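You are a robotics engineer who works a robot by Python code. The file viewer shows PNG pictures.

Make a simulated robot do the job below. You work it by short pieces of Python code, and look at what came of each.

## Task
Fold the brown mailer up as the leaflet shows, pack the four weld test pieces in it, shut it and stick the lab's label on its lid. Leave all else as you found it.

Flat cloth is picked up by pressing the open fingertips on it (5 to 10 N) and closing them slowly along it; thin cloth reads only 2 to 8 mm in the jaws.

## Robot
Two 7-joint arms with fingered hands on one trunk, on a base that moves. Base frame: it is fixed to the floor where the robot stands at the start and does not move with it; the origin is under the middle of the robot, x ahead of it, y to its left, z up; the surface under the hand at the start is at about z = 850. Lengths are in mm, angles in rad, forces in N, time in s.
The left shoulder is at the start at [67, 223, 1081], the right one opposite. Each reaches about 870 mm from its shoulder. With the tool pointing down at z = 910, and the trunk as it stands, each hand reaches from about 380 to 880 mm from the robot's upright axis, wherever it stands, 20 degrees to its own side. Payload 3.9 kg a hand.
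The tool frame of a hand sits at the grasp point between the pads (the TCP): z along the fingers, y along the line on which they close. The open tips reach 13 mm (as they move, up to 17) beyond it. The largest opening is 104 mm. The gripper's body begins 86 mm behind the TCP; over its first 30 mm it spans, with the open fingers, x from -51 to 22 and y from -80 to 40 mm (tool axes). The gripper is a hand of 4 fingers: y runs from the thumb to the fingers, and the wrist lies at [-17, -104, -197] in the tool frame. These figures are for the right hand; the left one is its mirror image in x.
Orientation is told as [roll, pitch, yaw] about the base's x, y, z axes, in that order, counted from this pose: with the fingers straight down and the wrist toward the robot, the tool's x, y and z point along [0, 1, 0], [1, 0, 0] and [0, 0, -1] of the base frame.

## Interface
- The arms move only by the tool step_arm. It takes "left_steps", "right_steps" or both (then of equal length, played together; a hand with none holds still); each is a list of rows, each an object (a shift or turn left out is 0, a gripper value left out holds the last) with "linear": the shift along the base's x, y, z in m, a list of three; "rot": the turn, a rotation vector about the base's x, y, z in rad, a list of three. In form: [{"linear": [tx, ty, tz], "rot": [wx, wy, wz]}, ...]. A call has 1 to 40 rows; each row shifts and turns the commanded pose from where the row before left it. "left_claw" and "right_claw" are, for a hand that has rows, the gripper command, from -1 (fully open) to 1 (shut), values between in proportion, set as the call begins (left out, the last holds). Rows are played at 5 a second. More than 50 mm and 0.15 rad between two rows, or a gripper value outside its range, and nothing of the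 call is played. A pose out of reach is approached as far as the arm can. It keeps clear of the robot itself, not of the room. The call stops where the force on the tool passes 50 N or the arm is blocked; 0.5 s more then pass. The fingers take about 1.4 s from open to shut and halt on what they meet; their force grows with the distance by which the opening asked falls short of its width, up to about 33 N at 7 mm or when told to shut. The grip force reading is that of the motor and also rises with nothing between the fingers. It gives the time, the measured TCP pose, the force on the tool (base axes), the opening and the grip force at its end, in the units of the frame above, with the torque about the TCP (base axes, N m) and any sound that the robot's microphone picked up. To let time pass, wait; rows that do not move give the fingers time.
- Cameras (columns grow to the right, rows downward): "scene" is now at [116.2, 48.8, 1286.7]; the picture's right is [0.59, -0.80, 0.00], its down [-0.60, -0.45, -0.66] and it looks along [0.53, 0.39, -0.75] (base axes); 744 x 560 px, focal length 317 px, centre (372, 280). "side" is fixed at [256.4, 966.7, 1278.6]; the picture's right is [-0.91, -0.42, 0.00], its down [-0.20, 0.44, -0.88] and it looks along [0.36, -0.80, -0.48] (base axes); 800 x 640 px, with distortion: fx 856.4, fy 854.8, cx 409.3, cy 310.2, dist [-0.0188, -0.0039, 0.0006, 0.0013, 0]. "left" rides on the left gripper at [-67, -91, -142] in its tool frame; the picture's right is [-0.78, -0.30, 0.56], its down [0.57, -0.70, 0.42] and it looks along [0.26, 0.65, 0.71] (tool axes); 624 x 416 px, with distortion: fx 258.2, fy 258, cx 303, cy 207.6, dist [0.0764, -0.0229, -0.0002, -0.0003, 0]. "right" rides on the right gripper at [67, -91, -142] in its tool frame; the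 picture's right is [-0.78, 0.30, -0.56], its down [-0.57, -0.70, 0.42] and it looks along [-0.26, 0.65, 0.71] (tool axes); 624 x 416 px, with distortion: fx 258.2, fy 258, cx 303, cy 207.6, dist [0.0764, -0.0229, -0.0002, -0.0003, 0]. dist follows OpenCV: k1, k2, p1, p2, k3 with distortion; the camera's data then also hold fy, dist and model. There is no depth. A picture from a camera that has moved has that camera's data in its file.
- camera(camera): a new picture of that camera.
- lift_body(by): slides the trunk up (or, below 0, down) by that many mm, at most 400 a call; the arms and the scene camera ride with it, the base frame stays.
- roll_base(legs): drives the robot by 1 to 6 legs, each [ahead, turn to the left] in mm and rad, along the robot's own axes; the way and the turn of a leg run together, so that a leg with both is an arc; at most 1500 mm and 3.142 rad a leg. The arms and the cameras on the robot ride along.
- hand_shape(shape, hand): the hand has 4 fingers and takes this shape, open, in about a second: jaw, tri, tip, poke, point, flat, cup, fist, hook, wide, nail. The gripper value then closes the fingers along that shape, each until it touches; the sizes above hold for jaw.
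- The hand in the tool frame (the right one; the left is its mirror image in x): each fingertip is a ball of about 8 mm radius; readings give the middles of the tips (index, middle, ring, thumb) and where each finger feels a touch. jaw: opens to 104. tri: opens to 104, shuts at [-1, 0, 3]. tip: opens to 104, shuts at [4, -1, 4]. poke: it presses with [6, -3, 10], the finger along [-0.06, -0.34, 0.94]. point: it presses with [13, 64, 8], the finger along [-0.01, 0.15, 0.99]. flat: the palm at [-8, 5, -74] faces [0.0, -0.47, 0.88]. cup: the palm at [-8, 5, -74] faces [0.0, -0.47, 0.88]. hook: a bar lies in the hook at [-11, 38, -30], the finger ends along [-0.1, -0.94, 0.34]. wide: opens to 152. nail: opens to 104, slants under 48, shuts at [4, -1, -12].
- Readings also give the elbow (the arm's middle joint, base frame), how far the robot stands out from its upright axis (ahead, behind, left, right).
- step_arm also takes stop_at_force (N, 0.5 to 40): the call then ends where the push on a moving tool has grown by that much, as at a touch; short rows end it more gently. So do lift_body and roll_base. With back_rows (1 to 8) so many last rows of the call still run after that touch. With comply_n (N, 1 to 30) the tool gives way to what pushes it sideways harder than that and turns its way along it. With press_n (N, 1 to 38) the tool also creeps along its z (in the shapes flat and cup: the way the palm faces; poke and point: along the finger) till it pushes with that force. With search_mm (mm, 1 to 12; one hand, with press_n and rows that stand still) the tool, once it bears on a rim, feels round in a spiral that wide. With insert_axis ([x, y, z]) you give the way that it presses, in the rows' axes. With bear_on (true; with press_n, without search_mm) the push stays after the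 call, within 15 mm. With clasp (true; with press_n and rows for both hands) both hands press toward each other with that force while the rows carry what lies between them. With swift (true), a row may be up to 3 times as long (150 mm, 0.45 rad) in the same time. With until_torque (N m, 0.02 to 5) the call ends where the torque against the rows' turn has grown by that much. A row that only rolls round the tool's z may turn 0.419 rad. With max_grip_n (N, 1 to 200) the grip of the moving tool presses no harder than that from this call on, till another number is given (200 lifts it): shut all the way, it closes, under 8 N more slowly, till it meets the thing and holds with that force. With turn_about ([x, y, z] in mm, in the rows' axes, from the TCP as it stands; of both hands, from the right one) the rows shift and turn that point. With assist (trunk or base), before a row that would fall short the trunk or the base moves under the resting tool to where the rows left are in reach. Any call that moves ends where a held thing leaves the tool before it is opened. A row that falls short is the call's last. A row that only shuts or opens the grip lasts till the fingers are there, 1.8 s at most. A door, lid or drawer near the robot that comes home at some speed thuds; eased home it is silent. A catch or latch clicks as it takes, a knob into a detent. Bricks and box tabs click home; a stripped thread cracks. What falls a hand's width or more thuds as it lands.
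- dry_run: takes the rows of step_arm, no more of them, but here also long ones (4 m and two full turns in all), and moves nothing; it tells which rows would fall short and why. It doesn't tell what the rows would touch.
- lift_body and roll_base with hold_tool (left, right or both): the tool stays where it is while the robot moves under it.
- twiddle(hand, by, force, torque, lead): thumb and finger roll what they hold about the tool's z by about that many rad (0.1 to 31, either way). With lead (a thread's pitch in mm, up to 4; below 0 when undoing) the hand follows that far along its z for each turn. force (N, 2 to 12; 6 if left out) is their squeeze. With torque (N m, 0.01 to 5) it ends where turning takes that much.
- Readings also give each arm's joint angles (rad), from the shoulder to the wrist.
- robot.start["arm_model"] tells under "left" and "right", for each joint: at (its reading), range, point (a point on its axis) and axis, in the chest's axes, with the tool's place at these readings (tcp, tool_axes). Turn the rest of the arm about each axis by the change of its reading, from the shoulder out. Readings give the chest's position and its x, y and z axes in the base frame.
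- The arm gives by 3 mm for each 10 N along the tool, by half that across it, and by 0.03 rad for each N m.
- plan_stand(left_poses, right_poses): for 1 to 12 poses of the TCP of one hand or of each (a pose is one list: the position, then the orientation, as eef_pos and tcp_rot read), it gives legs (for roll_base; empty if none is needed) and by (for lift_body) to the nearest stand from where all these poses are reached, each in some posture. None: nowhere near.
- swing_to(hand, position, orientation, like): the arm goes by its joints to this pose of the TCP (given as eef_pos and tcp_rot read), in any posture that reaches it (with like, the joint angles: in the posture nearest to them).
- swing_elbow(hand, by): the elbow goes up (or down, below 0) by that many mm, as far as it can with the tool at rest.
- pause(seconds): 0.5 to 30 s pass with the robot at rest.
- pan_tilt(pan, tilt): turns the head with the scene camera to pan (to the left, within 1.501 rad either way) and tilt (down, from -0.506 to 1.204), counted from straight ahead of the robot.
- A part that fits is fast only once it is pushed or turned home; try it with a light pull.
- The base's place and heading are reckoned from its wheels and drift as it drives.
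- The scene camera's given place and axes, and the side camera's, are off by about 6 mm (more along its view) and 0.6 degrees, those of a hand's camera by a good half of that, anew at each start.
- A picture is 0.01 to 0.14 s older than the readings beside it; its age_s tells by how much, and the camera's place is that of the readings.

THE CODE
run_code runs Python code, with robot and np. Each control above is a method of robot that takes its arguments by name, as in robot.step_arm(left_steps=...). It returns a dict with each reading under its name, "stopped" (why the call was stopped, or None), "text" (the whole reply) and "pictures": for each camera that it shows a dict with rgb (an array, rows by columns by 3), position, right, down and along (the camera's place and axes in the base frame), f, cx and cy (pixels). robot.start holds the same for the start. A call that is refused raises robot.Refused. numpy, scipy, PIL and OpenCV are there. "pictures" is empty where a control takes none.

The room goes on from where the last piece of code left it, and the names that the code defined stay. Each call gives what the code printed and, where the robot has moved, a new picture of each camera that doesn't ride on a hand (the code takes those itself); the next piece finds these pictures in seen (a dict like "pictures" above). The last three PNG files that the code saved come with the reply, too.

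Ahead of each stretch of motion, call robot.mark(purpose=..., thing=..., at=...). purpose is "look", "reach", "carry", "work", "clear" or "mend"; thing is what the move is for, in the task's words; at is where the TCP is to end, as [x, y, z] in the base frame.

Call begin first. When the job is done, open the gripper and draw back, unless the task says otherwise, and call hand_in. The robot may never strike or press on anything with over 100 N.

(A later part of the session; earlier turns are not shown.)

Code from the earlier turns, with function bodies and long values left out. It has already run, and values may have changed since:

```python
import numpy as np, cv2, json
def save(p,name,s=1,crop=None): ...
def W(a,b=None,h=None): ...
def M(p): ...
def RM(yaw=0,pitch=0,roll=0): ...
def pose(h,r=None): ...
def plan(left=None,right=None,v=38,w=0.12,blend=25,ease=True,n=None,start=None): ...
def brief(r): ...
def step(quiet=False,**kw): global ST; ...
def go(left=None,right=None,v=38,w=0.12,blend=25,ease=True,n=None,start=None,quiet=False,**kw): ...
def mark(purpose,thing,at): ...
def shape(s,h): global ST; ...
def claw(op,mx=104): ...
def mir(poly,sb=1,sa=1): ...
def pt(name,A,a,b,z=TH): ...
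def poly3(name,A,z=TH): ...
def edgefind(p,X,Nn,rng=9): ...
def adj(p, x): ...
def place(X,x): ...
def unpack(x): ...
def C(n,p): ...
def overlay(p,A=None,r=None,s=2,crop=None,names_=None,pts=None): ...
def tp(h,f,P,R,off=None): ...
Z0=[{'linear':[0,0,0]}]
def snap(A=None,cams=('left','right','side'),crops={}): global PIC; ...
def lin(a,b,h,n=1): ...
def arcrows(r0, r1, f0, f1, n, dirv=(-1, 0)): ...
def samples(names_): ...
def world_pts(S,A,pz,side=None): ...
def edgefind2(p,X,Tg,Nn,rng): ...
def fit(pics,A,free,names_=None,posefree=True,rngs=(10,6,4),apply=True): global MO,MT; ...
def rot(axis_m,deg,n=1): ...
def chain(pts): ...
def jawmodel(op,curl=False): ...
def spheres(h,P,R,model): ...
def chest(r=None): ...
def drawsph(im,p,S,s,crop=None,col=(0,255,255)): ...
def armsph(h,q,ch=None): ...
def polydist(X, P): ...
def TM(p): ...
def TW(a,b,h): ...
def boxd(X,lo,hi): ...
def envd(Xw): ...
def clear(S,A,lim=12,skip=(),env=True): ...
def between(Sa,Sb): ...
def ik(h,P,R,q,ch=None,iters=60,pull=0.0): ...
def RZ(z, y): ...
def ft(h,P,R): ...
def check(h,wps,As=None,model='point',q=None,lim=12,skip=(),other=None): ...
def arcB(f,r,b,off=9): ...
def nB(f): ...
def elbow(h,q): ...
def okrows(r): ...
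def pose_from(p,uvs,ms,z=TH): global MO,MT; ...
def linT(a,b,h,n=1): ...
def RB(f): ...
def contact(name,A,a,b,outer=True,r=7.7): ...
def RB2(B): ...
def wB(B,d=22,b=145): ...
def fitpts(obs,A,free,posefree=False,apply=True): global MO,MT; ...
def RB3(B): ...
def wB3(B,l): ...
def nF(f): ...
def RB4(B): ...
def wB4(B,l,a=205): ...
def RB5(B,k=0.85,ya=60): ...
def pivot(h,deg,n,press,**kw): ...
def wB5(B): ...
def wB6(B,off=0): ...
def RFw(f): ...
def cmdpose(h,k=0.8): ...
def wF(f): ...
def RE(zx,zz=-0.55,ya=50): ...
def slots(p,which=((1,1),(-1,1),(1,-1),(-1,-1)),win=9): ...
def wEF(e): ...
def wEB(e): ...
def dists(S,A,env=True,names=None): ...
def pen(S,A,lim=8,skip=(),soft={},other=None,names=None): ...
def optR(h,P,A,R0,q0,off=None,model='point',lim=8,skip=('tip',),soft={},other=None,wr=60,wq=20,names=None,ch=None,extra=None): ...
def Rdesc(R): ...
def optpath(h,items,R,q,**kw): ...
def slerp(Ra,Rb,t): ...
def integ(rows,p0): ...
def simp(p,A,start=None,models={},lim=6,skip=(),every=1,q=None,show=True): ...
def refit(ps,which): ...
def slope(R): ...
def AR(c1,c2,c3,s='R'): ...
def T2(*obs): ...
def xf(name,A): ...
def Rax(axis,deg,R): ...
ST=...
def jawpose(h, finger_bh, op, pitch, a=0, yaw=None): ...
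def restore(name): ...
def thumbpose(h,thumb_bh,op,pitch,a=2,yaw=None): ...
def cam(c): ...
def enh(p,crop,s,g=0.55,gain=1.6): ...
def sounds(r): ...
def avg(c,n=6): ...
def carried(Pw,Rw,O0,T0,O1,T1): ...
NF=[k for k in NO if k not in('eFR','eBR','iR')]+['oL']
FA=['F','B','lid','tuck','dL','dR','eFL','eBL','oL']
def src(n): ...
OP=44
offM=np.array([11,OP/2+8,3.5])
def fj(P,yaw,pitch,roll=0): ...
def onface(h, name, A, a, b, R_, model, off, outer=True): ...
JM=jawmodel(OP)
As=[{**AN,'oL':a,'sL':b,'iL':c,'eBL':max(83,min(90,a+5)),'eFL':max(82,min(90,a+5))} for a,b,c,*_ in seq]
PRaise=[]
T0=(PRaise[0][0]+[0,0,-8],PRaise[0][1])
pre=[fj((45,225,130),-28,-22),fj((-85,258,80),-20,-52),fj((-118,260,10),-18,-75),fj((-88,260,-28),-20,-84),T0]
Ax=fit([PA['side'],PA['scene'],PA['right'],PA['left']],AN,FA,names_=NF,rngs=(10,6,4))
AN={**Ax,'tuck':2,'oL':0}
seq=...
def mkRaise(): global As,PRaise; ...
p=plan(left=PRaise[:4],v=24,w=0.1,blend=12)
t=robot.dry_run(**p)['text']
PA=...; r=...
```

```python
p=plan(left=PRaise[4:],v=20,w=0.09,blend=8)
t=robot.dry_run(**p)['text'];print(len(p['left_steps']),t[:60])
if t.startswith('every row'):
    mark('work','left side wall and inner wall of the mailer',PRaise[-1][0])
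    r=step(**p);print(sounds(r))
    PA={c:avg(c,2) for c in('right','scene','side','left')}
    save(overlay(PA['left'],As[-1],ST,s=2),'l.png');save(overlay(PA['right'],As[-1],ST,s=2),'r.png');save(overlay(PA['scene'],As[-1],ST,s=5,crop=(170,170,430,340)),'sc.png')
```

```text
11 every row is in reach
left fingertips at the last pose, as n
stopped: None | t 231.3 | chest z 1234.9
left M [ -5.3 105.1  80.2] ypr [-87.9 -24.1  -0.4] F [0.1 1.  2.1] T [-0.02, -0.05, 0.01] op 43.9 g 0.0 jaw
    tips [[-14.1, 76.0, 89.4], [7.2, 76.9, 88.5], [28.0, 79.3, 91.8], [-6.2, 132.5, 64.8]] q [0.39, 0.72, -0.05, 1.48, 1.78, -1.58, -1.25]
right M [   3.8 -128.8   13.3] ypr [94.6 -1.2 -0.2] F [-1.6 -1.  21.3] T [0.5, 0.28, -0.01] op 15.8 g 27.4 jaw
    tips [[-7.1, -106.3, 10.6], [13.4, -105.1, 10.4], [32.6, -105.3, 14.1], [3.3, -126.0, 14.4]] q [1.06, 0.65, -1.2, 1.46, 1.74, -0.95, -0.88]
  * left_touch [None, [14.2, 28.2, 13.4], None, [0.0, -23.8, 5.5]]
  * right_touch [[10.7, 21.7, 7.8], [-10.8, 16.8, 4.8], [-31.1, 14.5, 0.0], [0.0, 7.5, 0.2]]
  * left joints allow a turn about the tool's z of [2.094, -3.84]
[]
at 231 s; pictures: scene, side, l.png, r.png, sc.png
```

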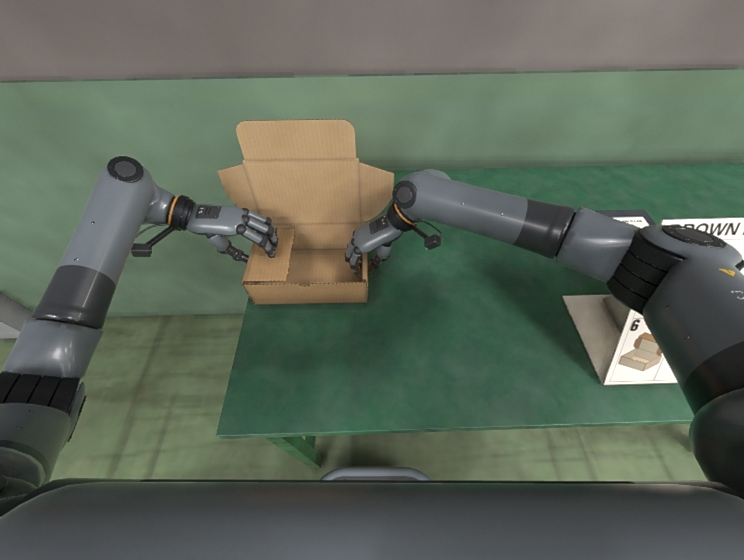

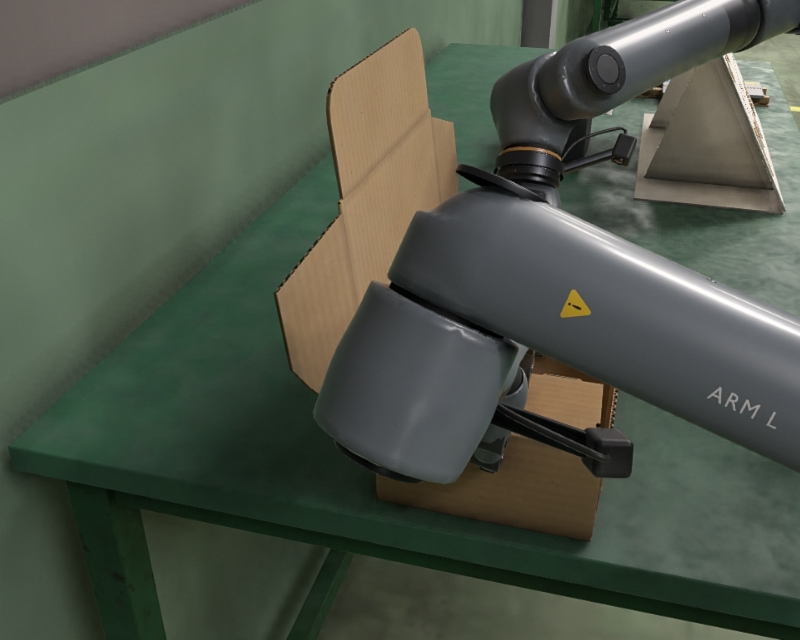

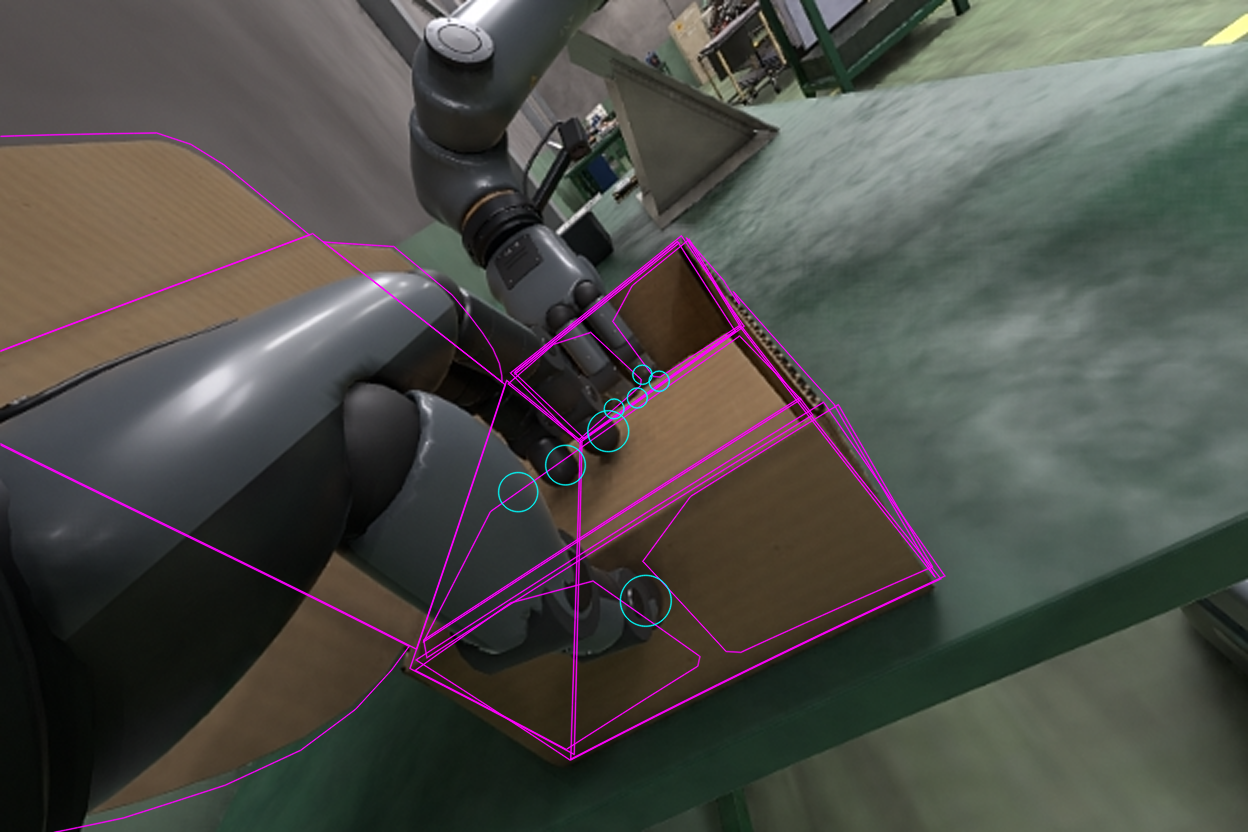

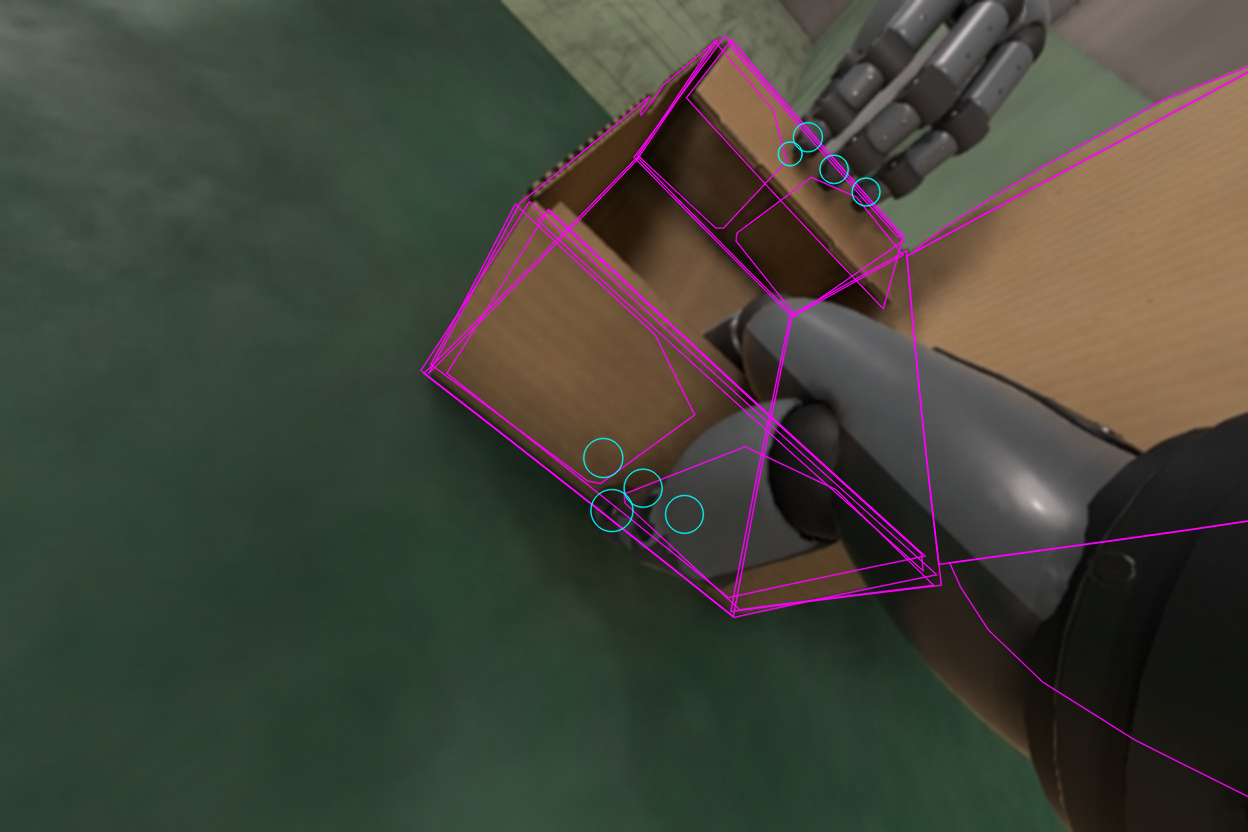

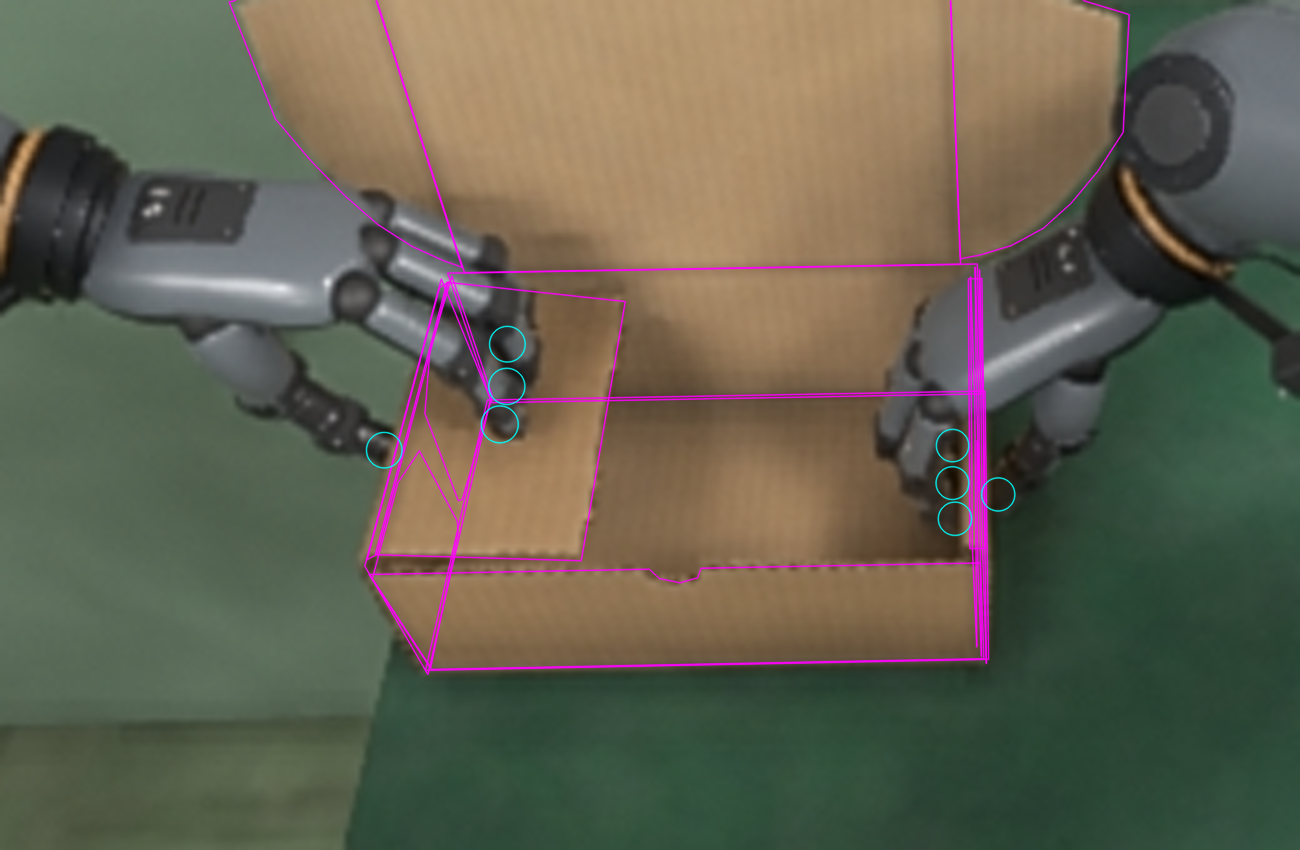

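```python
wB_=[thumbpose('left',(131.5,56),43,-10,a=-4),thumbpose('left',(133,47),43,-2,a=-4)]
mark('work','left inner wall of the mailer, its tabs into the slots',W(-4,117,20))
r=go(left=wB_,v=14,w=0.1,blend=6)
save(cam('right'),'r0.png',4,(230,0,500,200))
RLp=RM(-89.5,0,0)
t1=(W(-4,116,34),RLp)
rows=plan(left=[t1],n=2,ease=False,start={'left':wB_[-1]})['left_steps']+lin(0,0.4,-4.5,3)+Z0*3
r=step(left_steps=rows,left_claw=1,max_grip_n=10);print(sounds(r))
save(avg('right',3),'r.png',4,(230,0,500,200));save(avg('left',3),'l.png',2)
```

```text
stopped: None | t 233.0 | chest z 1234.9
left M [ -2.5 102.6  48.9] ypr [-88.2  -2.1   0.3] F [-0.1 -1.1  3.1] T [-0.06, -0.04, -0.04] op 43.9 g 0.1 jaw
    tips [[-11.4, 72.2, 46.6], [9.9, 73.4, 46.1], [30.7, 74.3, 50.0], [-3.4, 133.8, 44.9]] q [0.43, 0.77, -0.26, 1.63, 1.48, -1.51, -1.09]
right M [   3.8 -128.8   13.3] ypr [94.7 -1.3 -0.2] F [-1.1 -0.6 20.6] T [0.45, 0.25, 0.01] op 15.8 g 28.3 jaw
    tips [[-7.2, -106.3, 10.6], [13.4, -105.1, 10.4], [32.6, -105.2, 14.1], [3.3, -126.0, 14.4]] q [1.06, 0.65, -1.2, 1.46, 1.74, -0.95, -0.88]
  * left_touch [None, [15.7, 28.4, 12.2], None, None]
  * right_touch [[11.4, 21.1, 6.2], [-11.6, 17.8, 4.9], [-31.0, 14.8, 0.5], [-0.3, 7.9, 0.0]]
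  * left joints allow a turn about the tool's z of [2.269, -3.142]
stopped: None | t 235.8 | chest z 1234.9
left M [ -2.9 114.9  20.8] ypr [-89.5  -0.1   0.1] F [ 0.3  0.5 -0.3] T [-0.01, 0.01, -0.02] op 30.5 g 9.9 jaw
    tips [[-11.2, 88.7, 16.7], [8.5, 86.6, 18.1], [29.4, 89.4, 21.0], [-2.3, 128.6, 18.6]] q [0.43, 0.77, -0.3, 1.57, 1.45, -1.5, -1.16]
right M [   4.8 -129.5   13.7] ypr [94.7 -1.3 -0.2] F [-1.2 -0.5 21.4] T [0.45, 0.29, -0.01] op 15.8 g 28.1 jaw
    tips [[-6.1, -107.0, 11.0], [14.4, -105.8, 10.8], [33.6, -105.9, 14.5], [4.3, -126.7, 14.8]] q [1.06, 0.65, -1.2, 1.46, 1.74, -0.95, -0.88]
  * left_mean force [-0.17, 0.04, 0.29]
  * left_touch [[-8.7, 20.7, 5.4], [11.1, 20.4, 4.6], [31.8, 20.6, 2.5], [-0.5, -7.7, 2.6]]
  * right_mean force [-1.66, -0.34, 21.18]
  * right_touch [[10.6, 20.7, 7.3], [-11.2, 17.8, 6.4], [-30.7, 14.8, -0.2], [-0.1, 7.7, 0.1]]
  * left joints allow a turn about the tool's z of [2.269, -3.316]
[]
at 236 s; pictures: scene, side, r0.png, r.png, l.png
```

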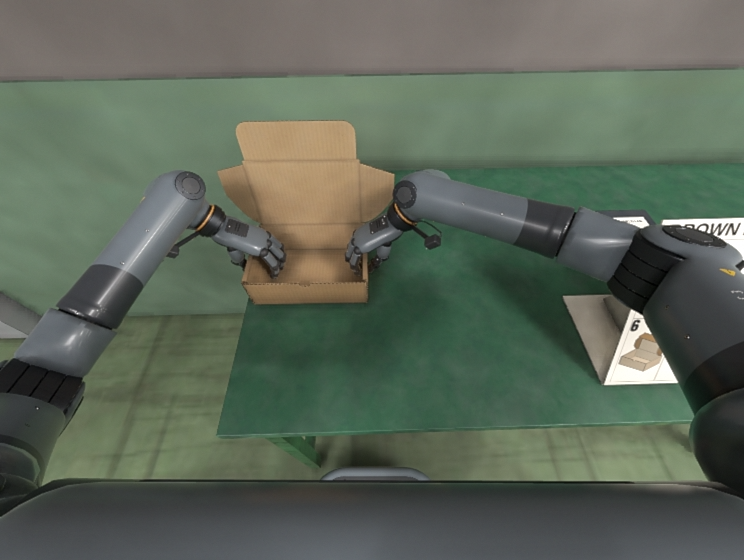

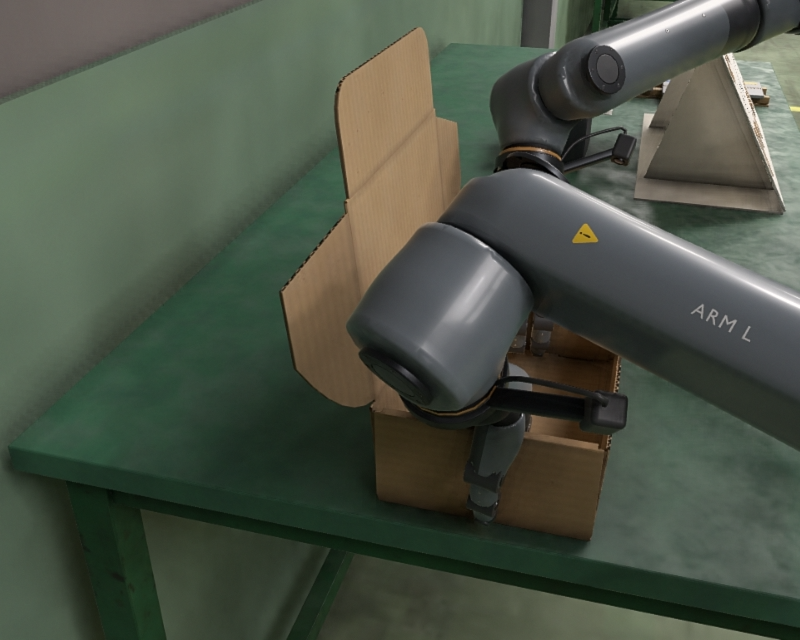

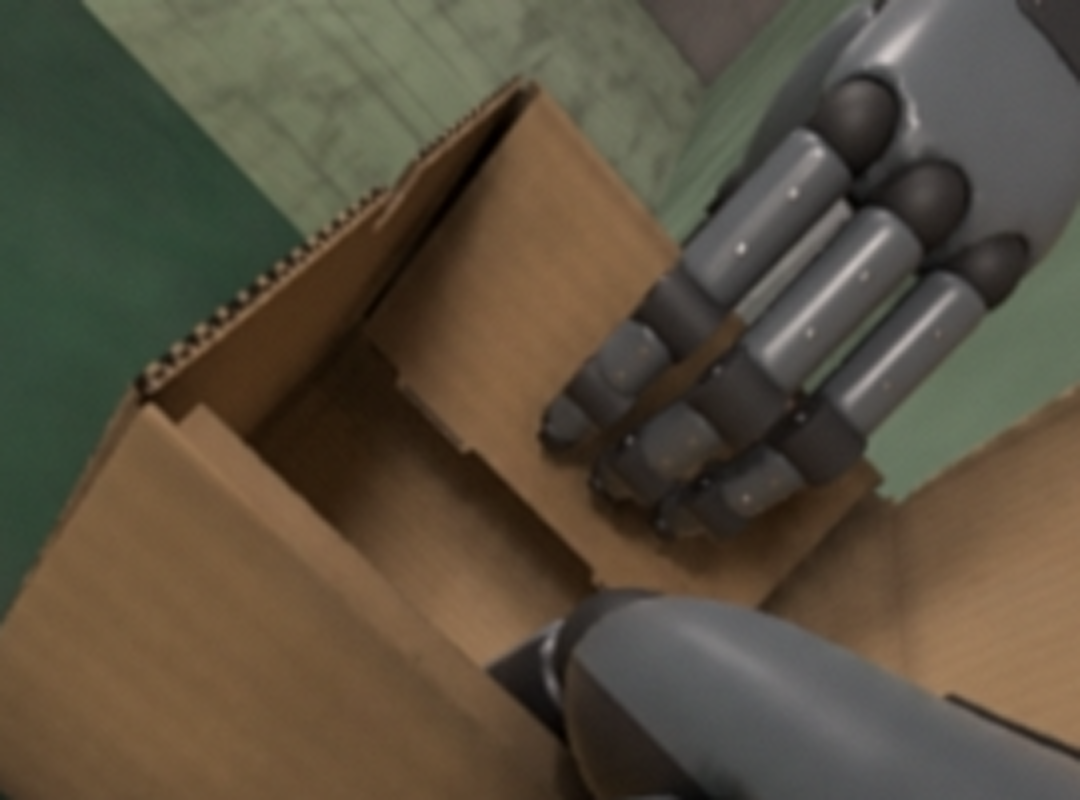

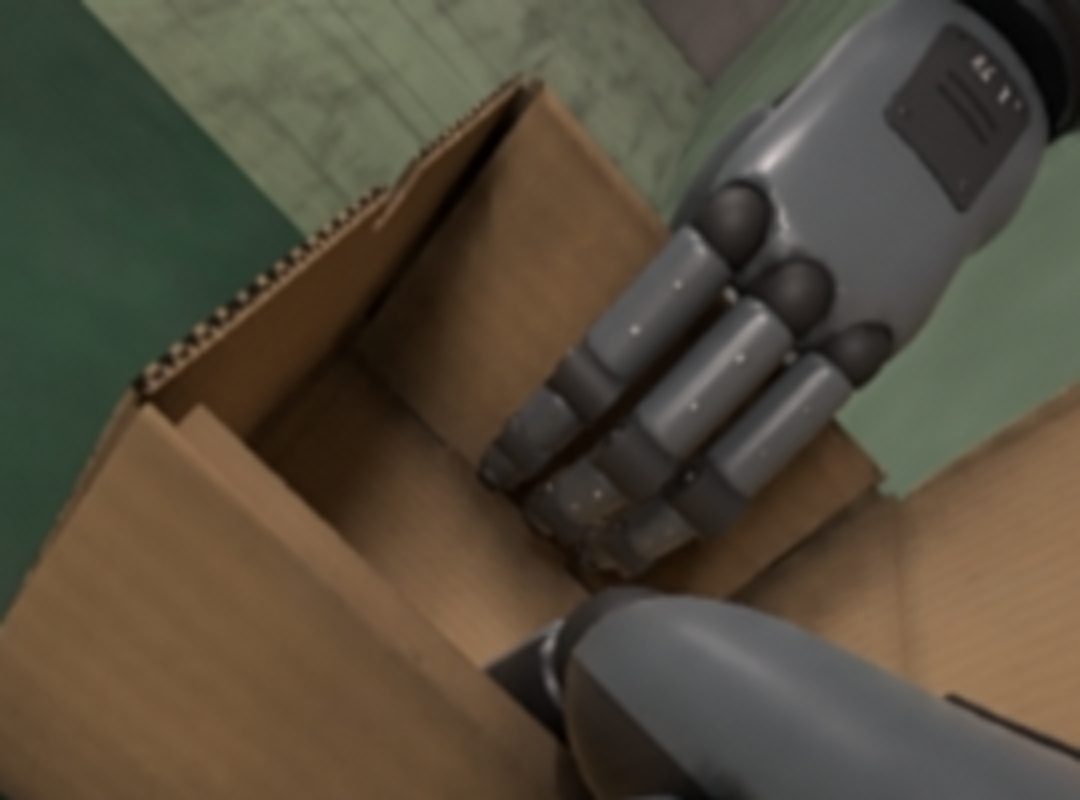

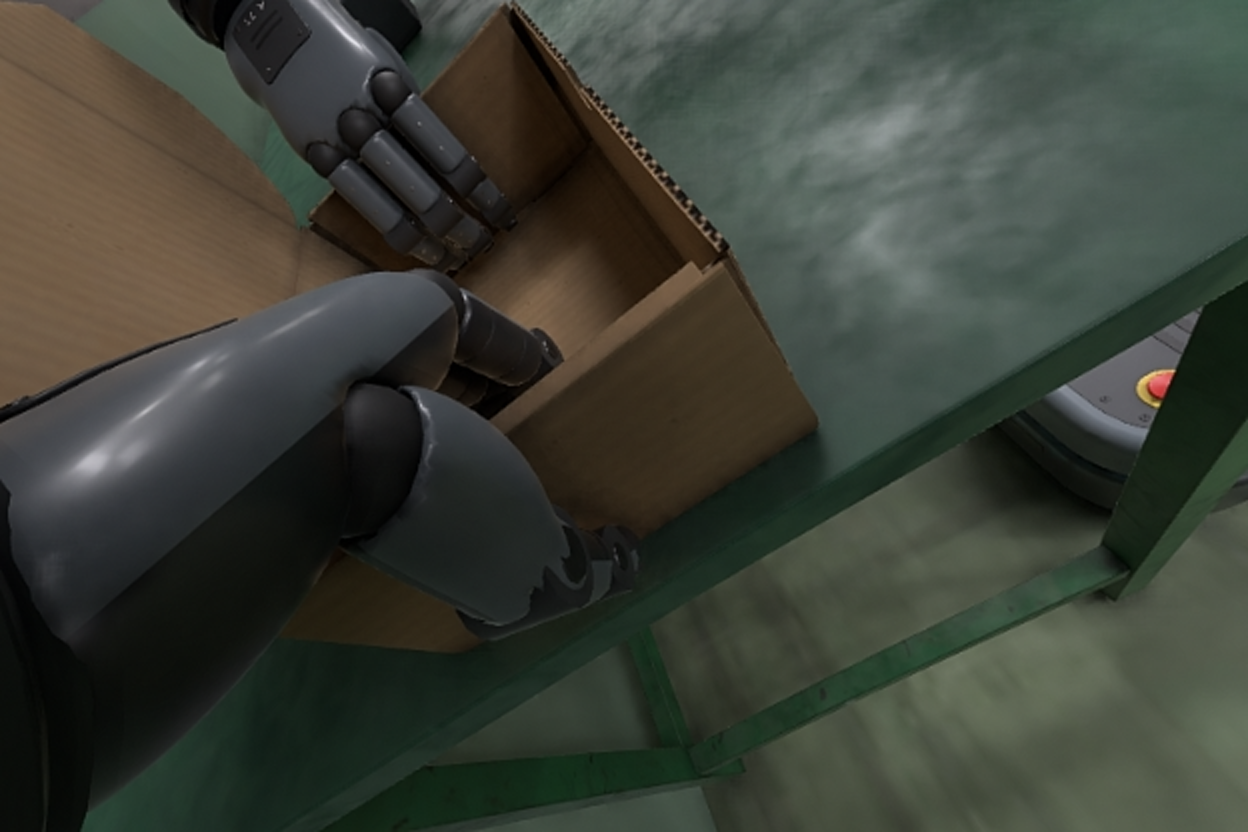

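```python
r=step(left_steps=lin(0,2,0,3)+Z0*4,left_claw=1,max_grip_n=22);print(sounds(r))
save(avg('right',3),'r.png',4,(230,0,500,200));save(avg('left',3),'l.png',2)
```

```text
stopped: None | t 237.7 | chest z 1234.9
left M [ -3.1 124.3  20.6] ypr [-89.4   0.2   0.2] F [-1.4  4.1 -0.7] T [0.03, -0.02, 0.01] op 18.7 g 21.9 jaw
    tips [[-11.1, 106.1, 17.6], [8.3, 104.6, 18.4], [28.1, 104.5, 21.8], [-3.1, 129.7, 19.5]] q [0.42, 0.78, -0.29, 1.56, 1.46, -1.51, -1.18]
right M [   4.8 -129.5   13.7] ypr [94.7 -1.3 -0.2] F [-1.4 -2.3 20.6] T [0.52, 0.31, -0.04] op 15.8 g 28.3 jaw
    tips [[-6.1, -107.0, 11.0], [14.4, -105.8, 10.8], [33.6, -105.9, 14.5], [4.3, -126.7, 14.8]] q [1.06, 0.65, -1.2, 1.46, 1.74, -0.95, -0.89]
  * left_mean force [-0.69, -0.32, 0.16]
  * left_touch [[-8.2, 12.6, 3.2], [10.7, 12.6, 2.2], [31.1, 12.3, -1.4], [-0.3, 1.7, 1.0]]
  * right_mean force [-1.68, -0.55, 21.48]
  * right_touch [[10.9, 20.8, 8.6], [-11.6, 17.3, 5.8], [-31.1, 15.4, -0.4], [-0.6, 7.9, 0.3]]
  * left joints allow a turn about the tool's z of [2.269, -3.491]
[]
at 238 s; pictures: scene, side, r.png, l.png
```

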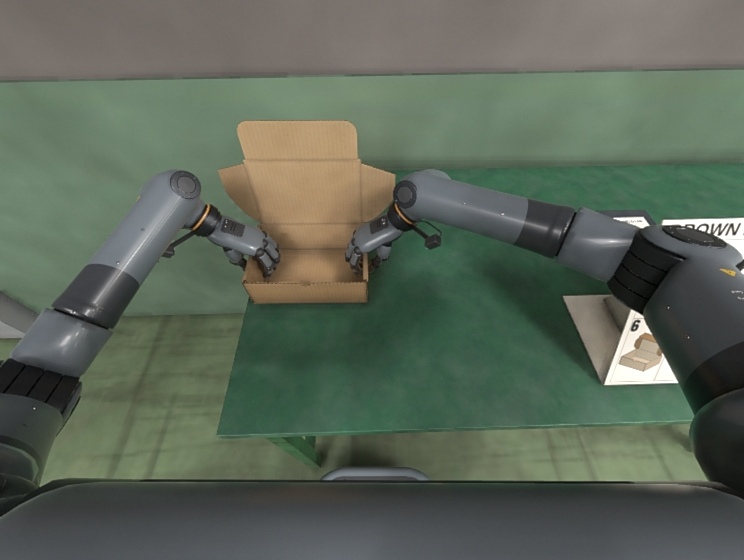

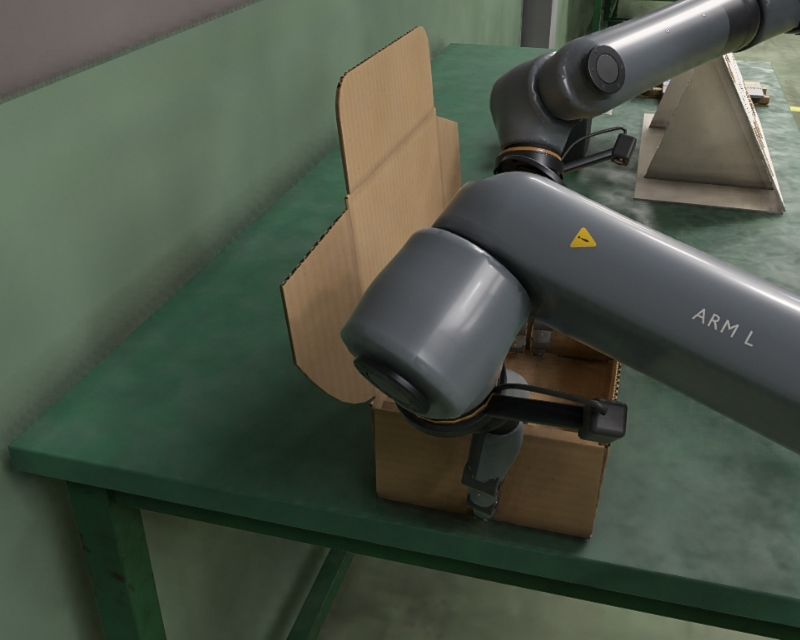

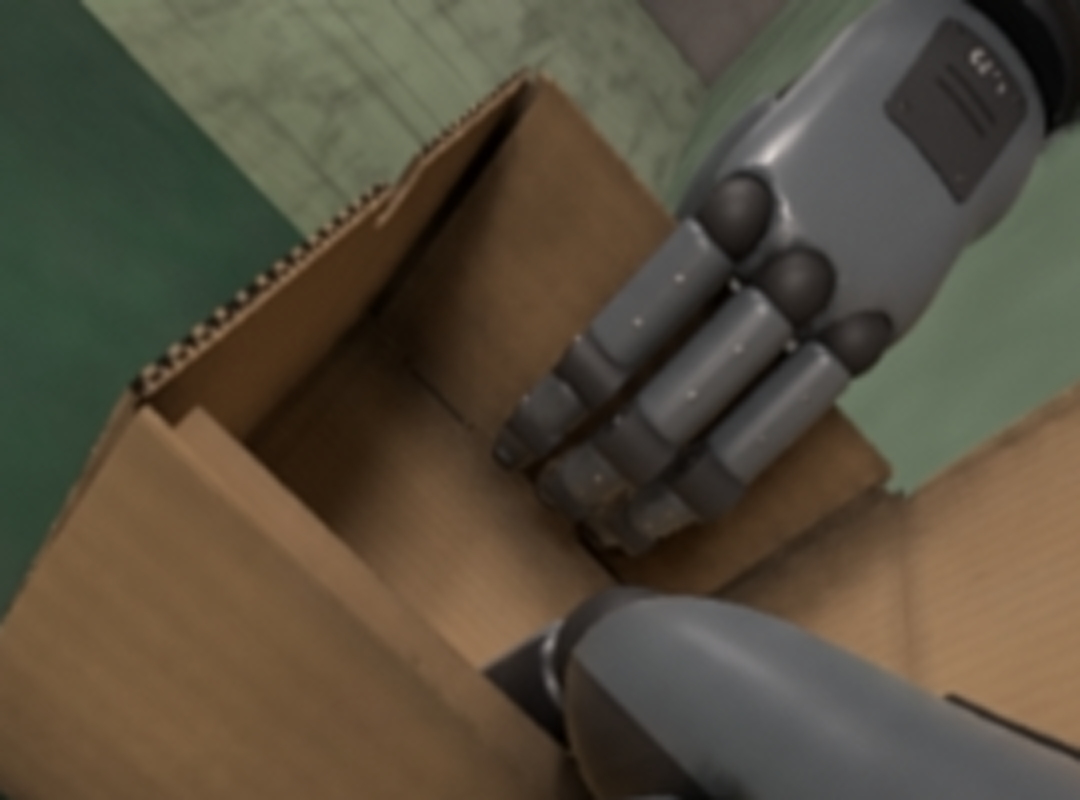

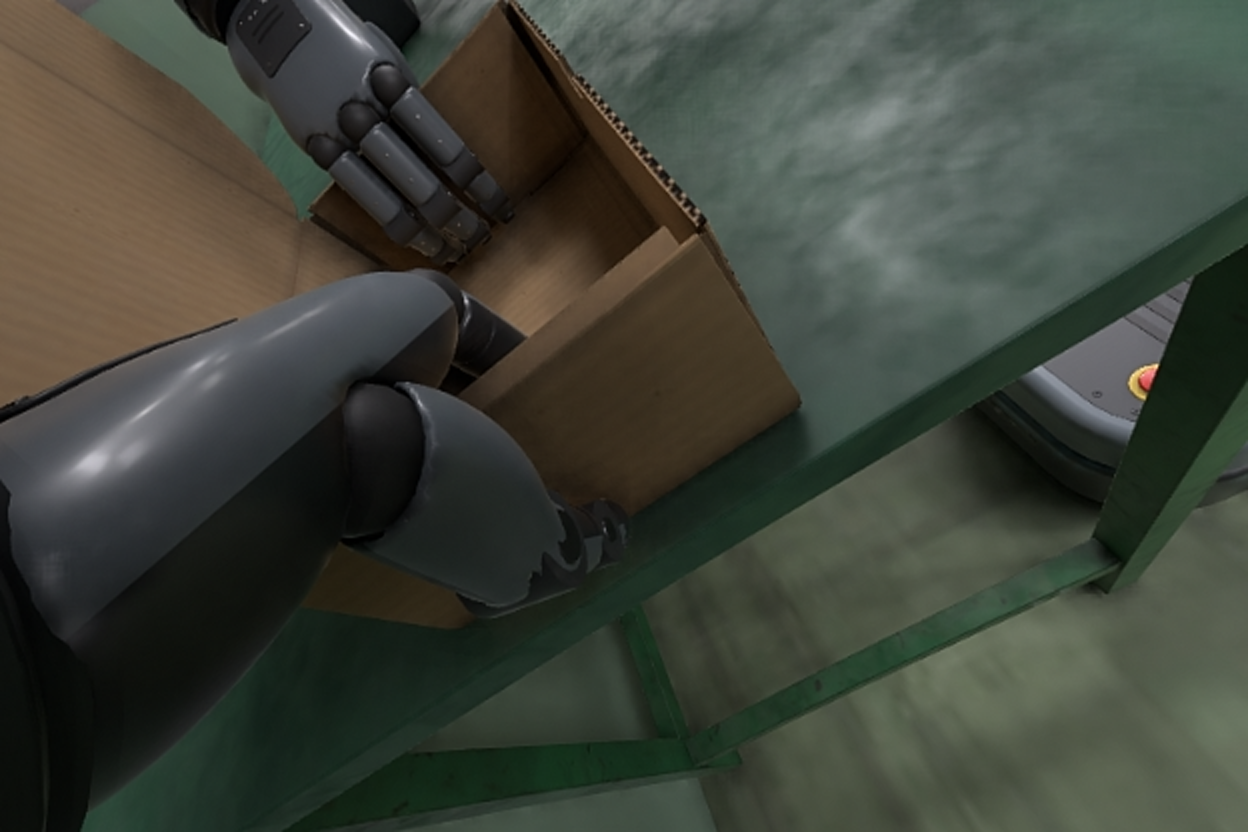

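```python
PA={c:avg(c,3) for c in('right','scene','side','left')}
AN={**AN,'oL':90,'sL':70,'iL':110,'eBL':90,'eFL':90,'B':86}
NF2=['F','tuck','dL','dR','oL','oR']
Ax=fit([PA['side'],PA['scene'],PA['right'],PA['left']],AN,['F','B','lid','tuck','dL','dR'],names_=NF2,rngs=(6,4,3))
X,e=T2((PA['left'],(667/2-.25,227/2-.25)),(PA['right'],(230+548/4-.4,85/4-.4)));print('strip inner front corner',M(X),e)
X,e=T2((PA['left'],(699/2-.25,234/2-.25)),(PA['right'],(230+531/4-.4,69/4-.4)));print('outer top front corner',M(X),e)
save(overlay(PA['left'],Ax,None,s=5,crop=(220,60,440,260)),'l.png');save(overlay(PA['right'],Ax,None,s=6,crop=(290,0,480,160)),'r.png')
print(ST['stands out'],ST['trunk travel left (down, up)'])
```

```text
shift [0.4 2.1] turn -0.15 {'F': np.float64(86.7), 'B': np.float64(85.3), 'lid': np.float64(-1.6), 'tuck': np.float64(3.2), 'dL': np.float64(-17.7), 'dR': np.float64(0.7)} [(64, 0.29), (74, 0.34), (51, 0.17), (16, 0.31)]
strip inner front corner [-72.2 112.   83.9] [0.6, 0.6]
outer top front corner [-77.5 118.1  81.9] [1.6, 1.6]
[637.0, 244.0, 486.0, 396.0] [-688.0, 252.0]
at 238 s; pictures: l.png, r.png
```

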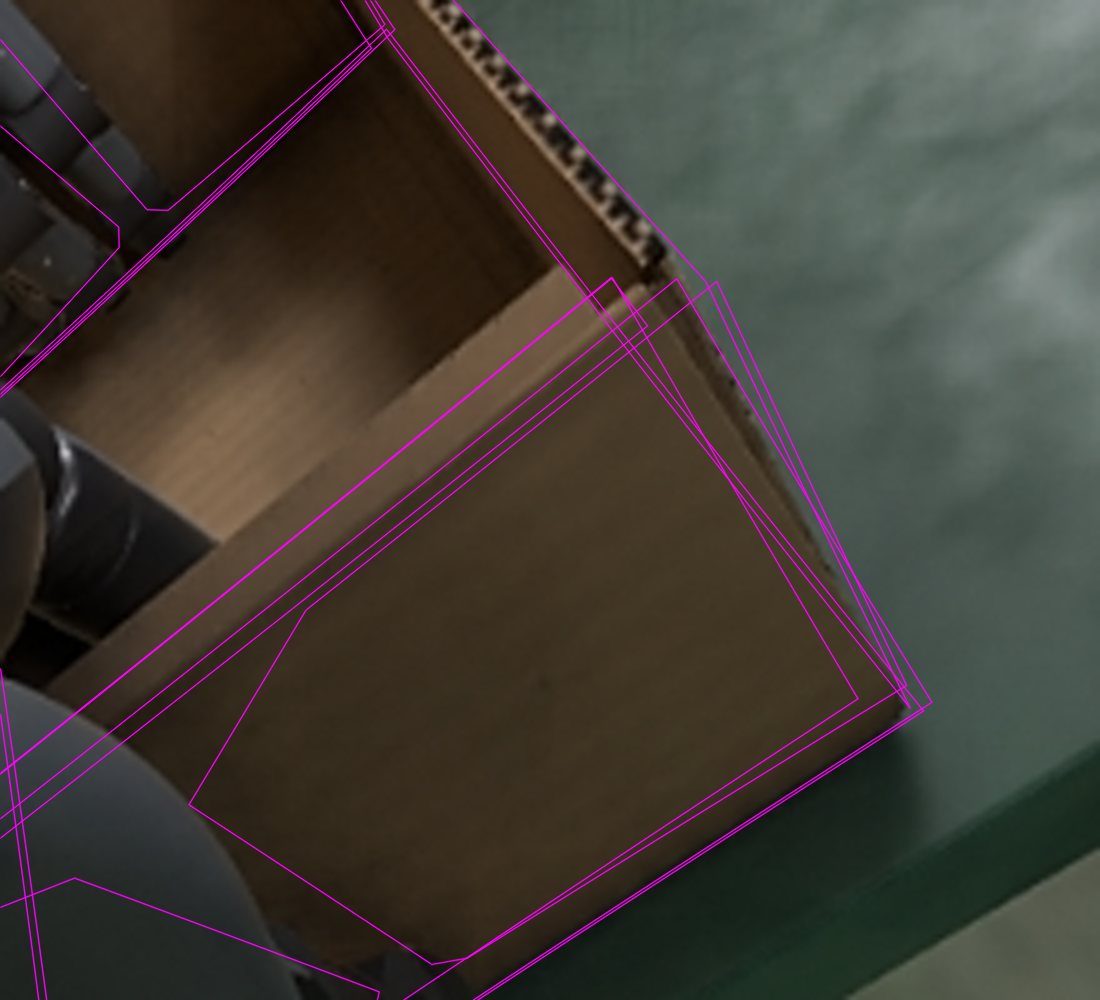

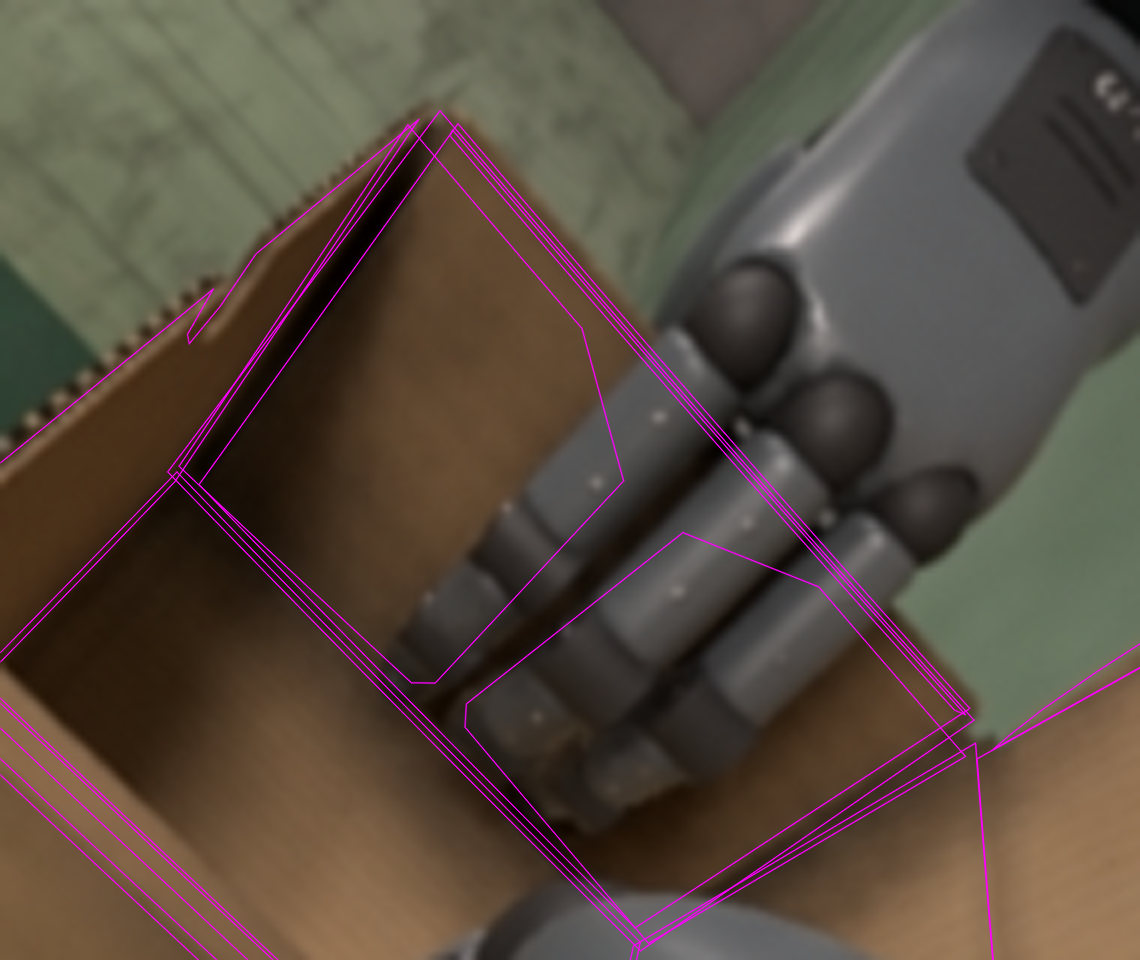

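```python
AN={**Ax,'tuck':2}
othL={**spheres('left',*pose('left'),jawmodel(10)),**armsph('left',ST['left_joint angles'])}
Pr,Rr_=pose('right');stR=(Pr+[0,0,-10.5],Rr_)
RP=RM(50,14,0)
w1=[(W(4,-124,24),Rr_),(W(2,-120,100),RM(88,2,0)),(W(-45,-45,132),RM(66,8,0))]
p1=plan(right=w1,v=32,w=0.12,blend=15,start={'right':stR})
qs=simp(p1,AN,{'right':stR},models={'right':lambda t:jawmodel(min(50,8+t*200)),'left':jawmodel(10)},lim=8)
w2=[ft('right',(-52,95,118),RP),ft('right',(-50,112,106),RP),ft('right',(-50,112.3,97),RP)]
p2=plan(right=w2,v=28,w=0.11,blend=8,start={'right':w1[-1]})
simp(p2,AN,{'right':w1[-1]},models={'left':jawmodel(10)},lim=8,q={'right':qs['right']})
print(robot.dry_run(right_steps=p1['right_steps']+p2['right_steps'])['text'][:100])
```

```text
0  r[4, -127, 16] [('index', 'iR', -10), ('middle', 'iR', -8), ('ring', 'iR', -7), ('index', 'eFR', -6)] 
1  r[4, -123, 42] [('index', 'iR', 8)] 
2  r[3, -121, 72] [] 
3  r[-1, -115, 100] [] 
4  r[-14, -95, 111] [] 
5  r[-27, -73, 120] [] 
6  r[-39, -55, 128] [] 
7  r[-45, -45, 132] [] 
{'left': [0.43, 0.77, -0.29, 1.55, 1.46, -1.51, -1.18], 'right': [1.34, 0.66, -1.34, 1.84, 1.29, -0.99, 0.32]}
0  r[-34, 28, 123] [] 
1  r[-39, 47, 121] [] (36, 'palm', 'tip')
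2  r[-45, 69, 120] [] (22, 'palm', 'tip')
3  r[-51, 90, 118] [] (18, 'palm', 'tip')
4  r[-50, 109, 108] [] (15, 'palm', 'index')
5  r[-50, 112, 97] [('tip', 'sL', 5), ('tip', 'iL', 5)] (13, 'palm', 'index')
{'left': [0.43, 0.77, -0.29, 1.55, 1.46, -1.51, -1.18], 'right': [1.44, 0.29, -1.41, 1.62, 1.15, -1.14, 0.79]}
every row is in reach
right fingertips at the last pose, as now bent (base frame): [[332.0, 470.0, 9
at 238 s; pictures: scene, side
```

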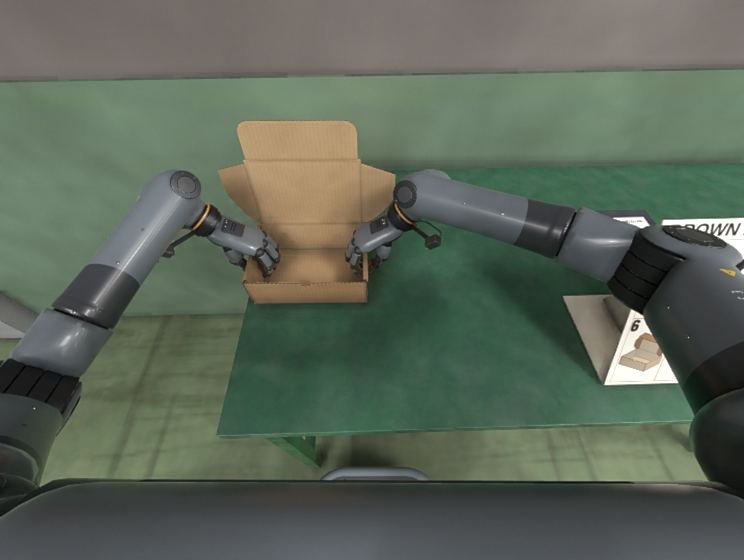

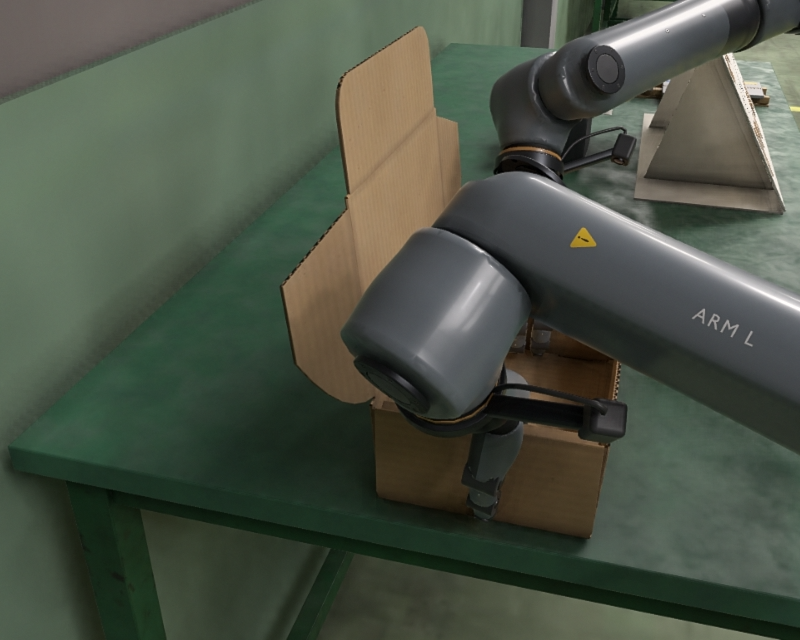

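```python
mark('reach','top of the left side wall of the mailer',w2[-1][0])
st2=(Pr+[0,0,0.5],Rr_)
p1=plan(right=w1,v=32,w=0.12,blend=15,start={'right':st2})
r=step(right_steps=lin(0,0,5.5,2)+Z0+p1['right_steps'],right_claw=claw(50));print(sounds(r))
r=shape('point','right')
p2=plan(right=w2,v=26,w=0.11,blend=8)
r=step(right_steps=p2['right_steps'],left_steps=Z0*len(p2['right_steps']),left_claw=1,max_grip_n=8);print(sounds(r))
PA={c:avg(c,2) for c in('right','scene','side','left')}
save(overlay(PA['left'],None,ST,s=5,crop=(220,60,440,260)),'l.png');save(overlay(PA['right'],None,ST,s=3,crop=(150,60,560,380)),'r.png')
```

```text
stopped: None | t 241.2 | chest z 1232.7
left M [ -2.2 119.   18.8] ypr [-89.5   0.   -0.2] F [0.2 0.5 0.4] T [0.01, 0.08, -0.03] op 11.5 g 22.0 jaw
    tips [[-10.2, 103.1, 16.6], [8.7, 102.1, 17.1], [29.2, 100.8, 19.0], [-2.1, 122.8, 17.4]] q [0.43, 0.78, -0.29, 1.56, 1.46, -1.51, -1.17]
right M [-45.7 -48.8 131.7] ypr [66.3  9.5  0.1] F [ 0.4 -0.2  0.8] T [0.03, 0.01, 0.0] op 50.2 g 0.1 jaw
    tips [[-41.9, -15.8, 121.5], [-23.0, -23.9, 123.4], [-4.3, -32.3, 125.3], [-58.6, -78.4, 135.7]] q [1.36, 0.66, -1.34, 1.85, 1.31, -1.01, 0.32]
  * left_touch [[-8.5, 10.3, 3.6], [11.3, 11.0, 2.0], [31.2, 12.5, -0.7], [0.1, 1.7, 2.0]]
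  * right joints allow a turn about the tool's z of [2.793, -1.745]
[]
stopped: None | t 245.2 | chest z 1233.9
left M [ -3.8 118.6  20.3] ypr [-89.4  -0.   -0.1] F [ 0.7 -0.2 -0.2] T [0.01, 0.02, 0.04] op 10.4 g 7.7 jaw
    tips [[-11.7, 101.5, 15.6], [6.6, 100.5, 18.5], [27.6, 100.5, 20.6], [-4.0, 123.9, 18.6]] q [0.42, 0.78, -0.29, 1.57, 1.46, -1.51, -1.17]
right M [-79.1  56.9 111.4] ypr [49.8 14.2 -0. ] F [ 0.2 -0.1  0.2] T [0.05, -0.02, 0.03] op 0.0 g 0.1 point
    tips [[-49.4, 111.5, 96.3], [-65.8, 55.4, 168.0], [-52.6, 41.7, 174.0], [-69.1, 95.9, 129.8]] q [1.45, 0.3, -1.42, 1.63, 1.15, -1.14, 0.81]
  * left_touch [[-8.3, 10.9, 4.3], [10.8, 10.7, 3.2], None, [-0.5, 2.4, 1.9]]
  * left joints allow a turn about the tool's z of [1.92, -1.396]
  * right joints allow a turn about the tool's z of [1.047, -1.396]
[]
at 245 s; pictures: scene, side, l.png, r.png
```

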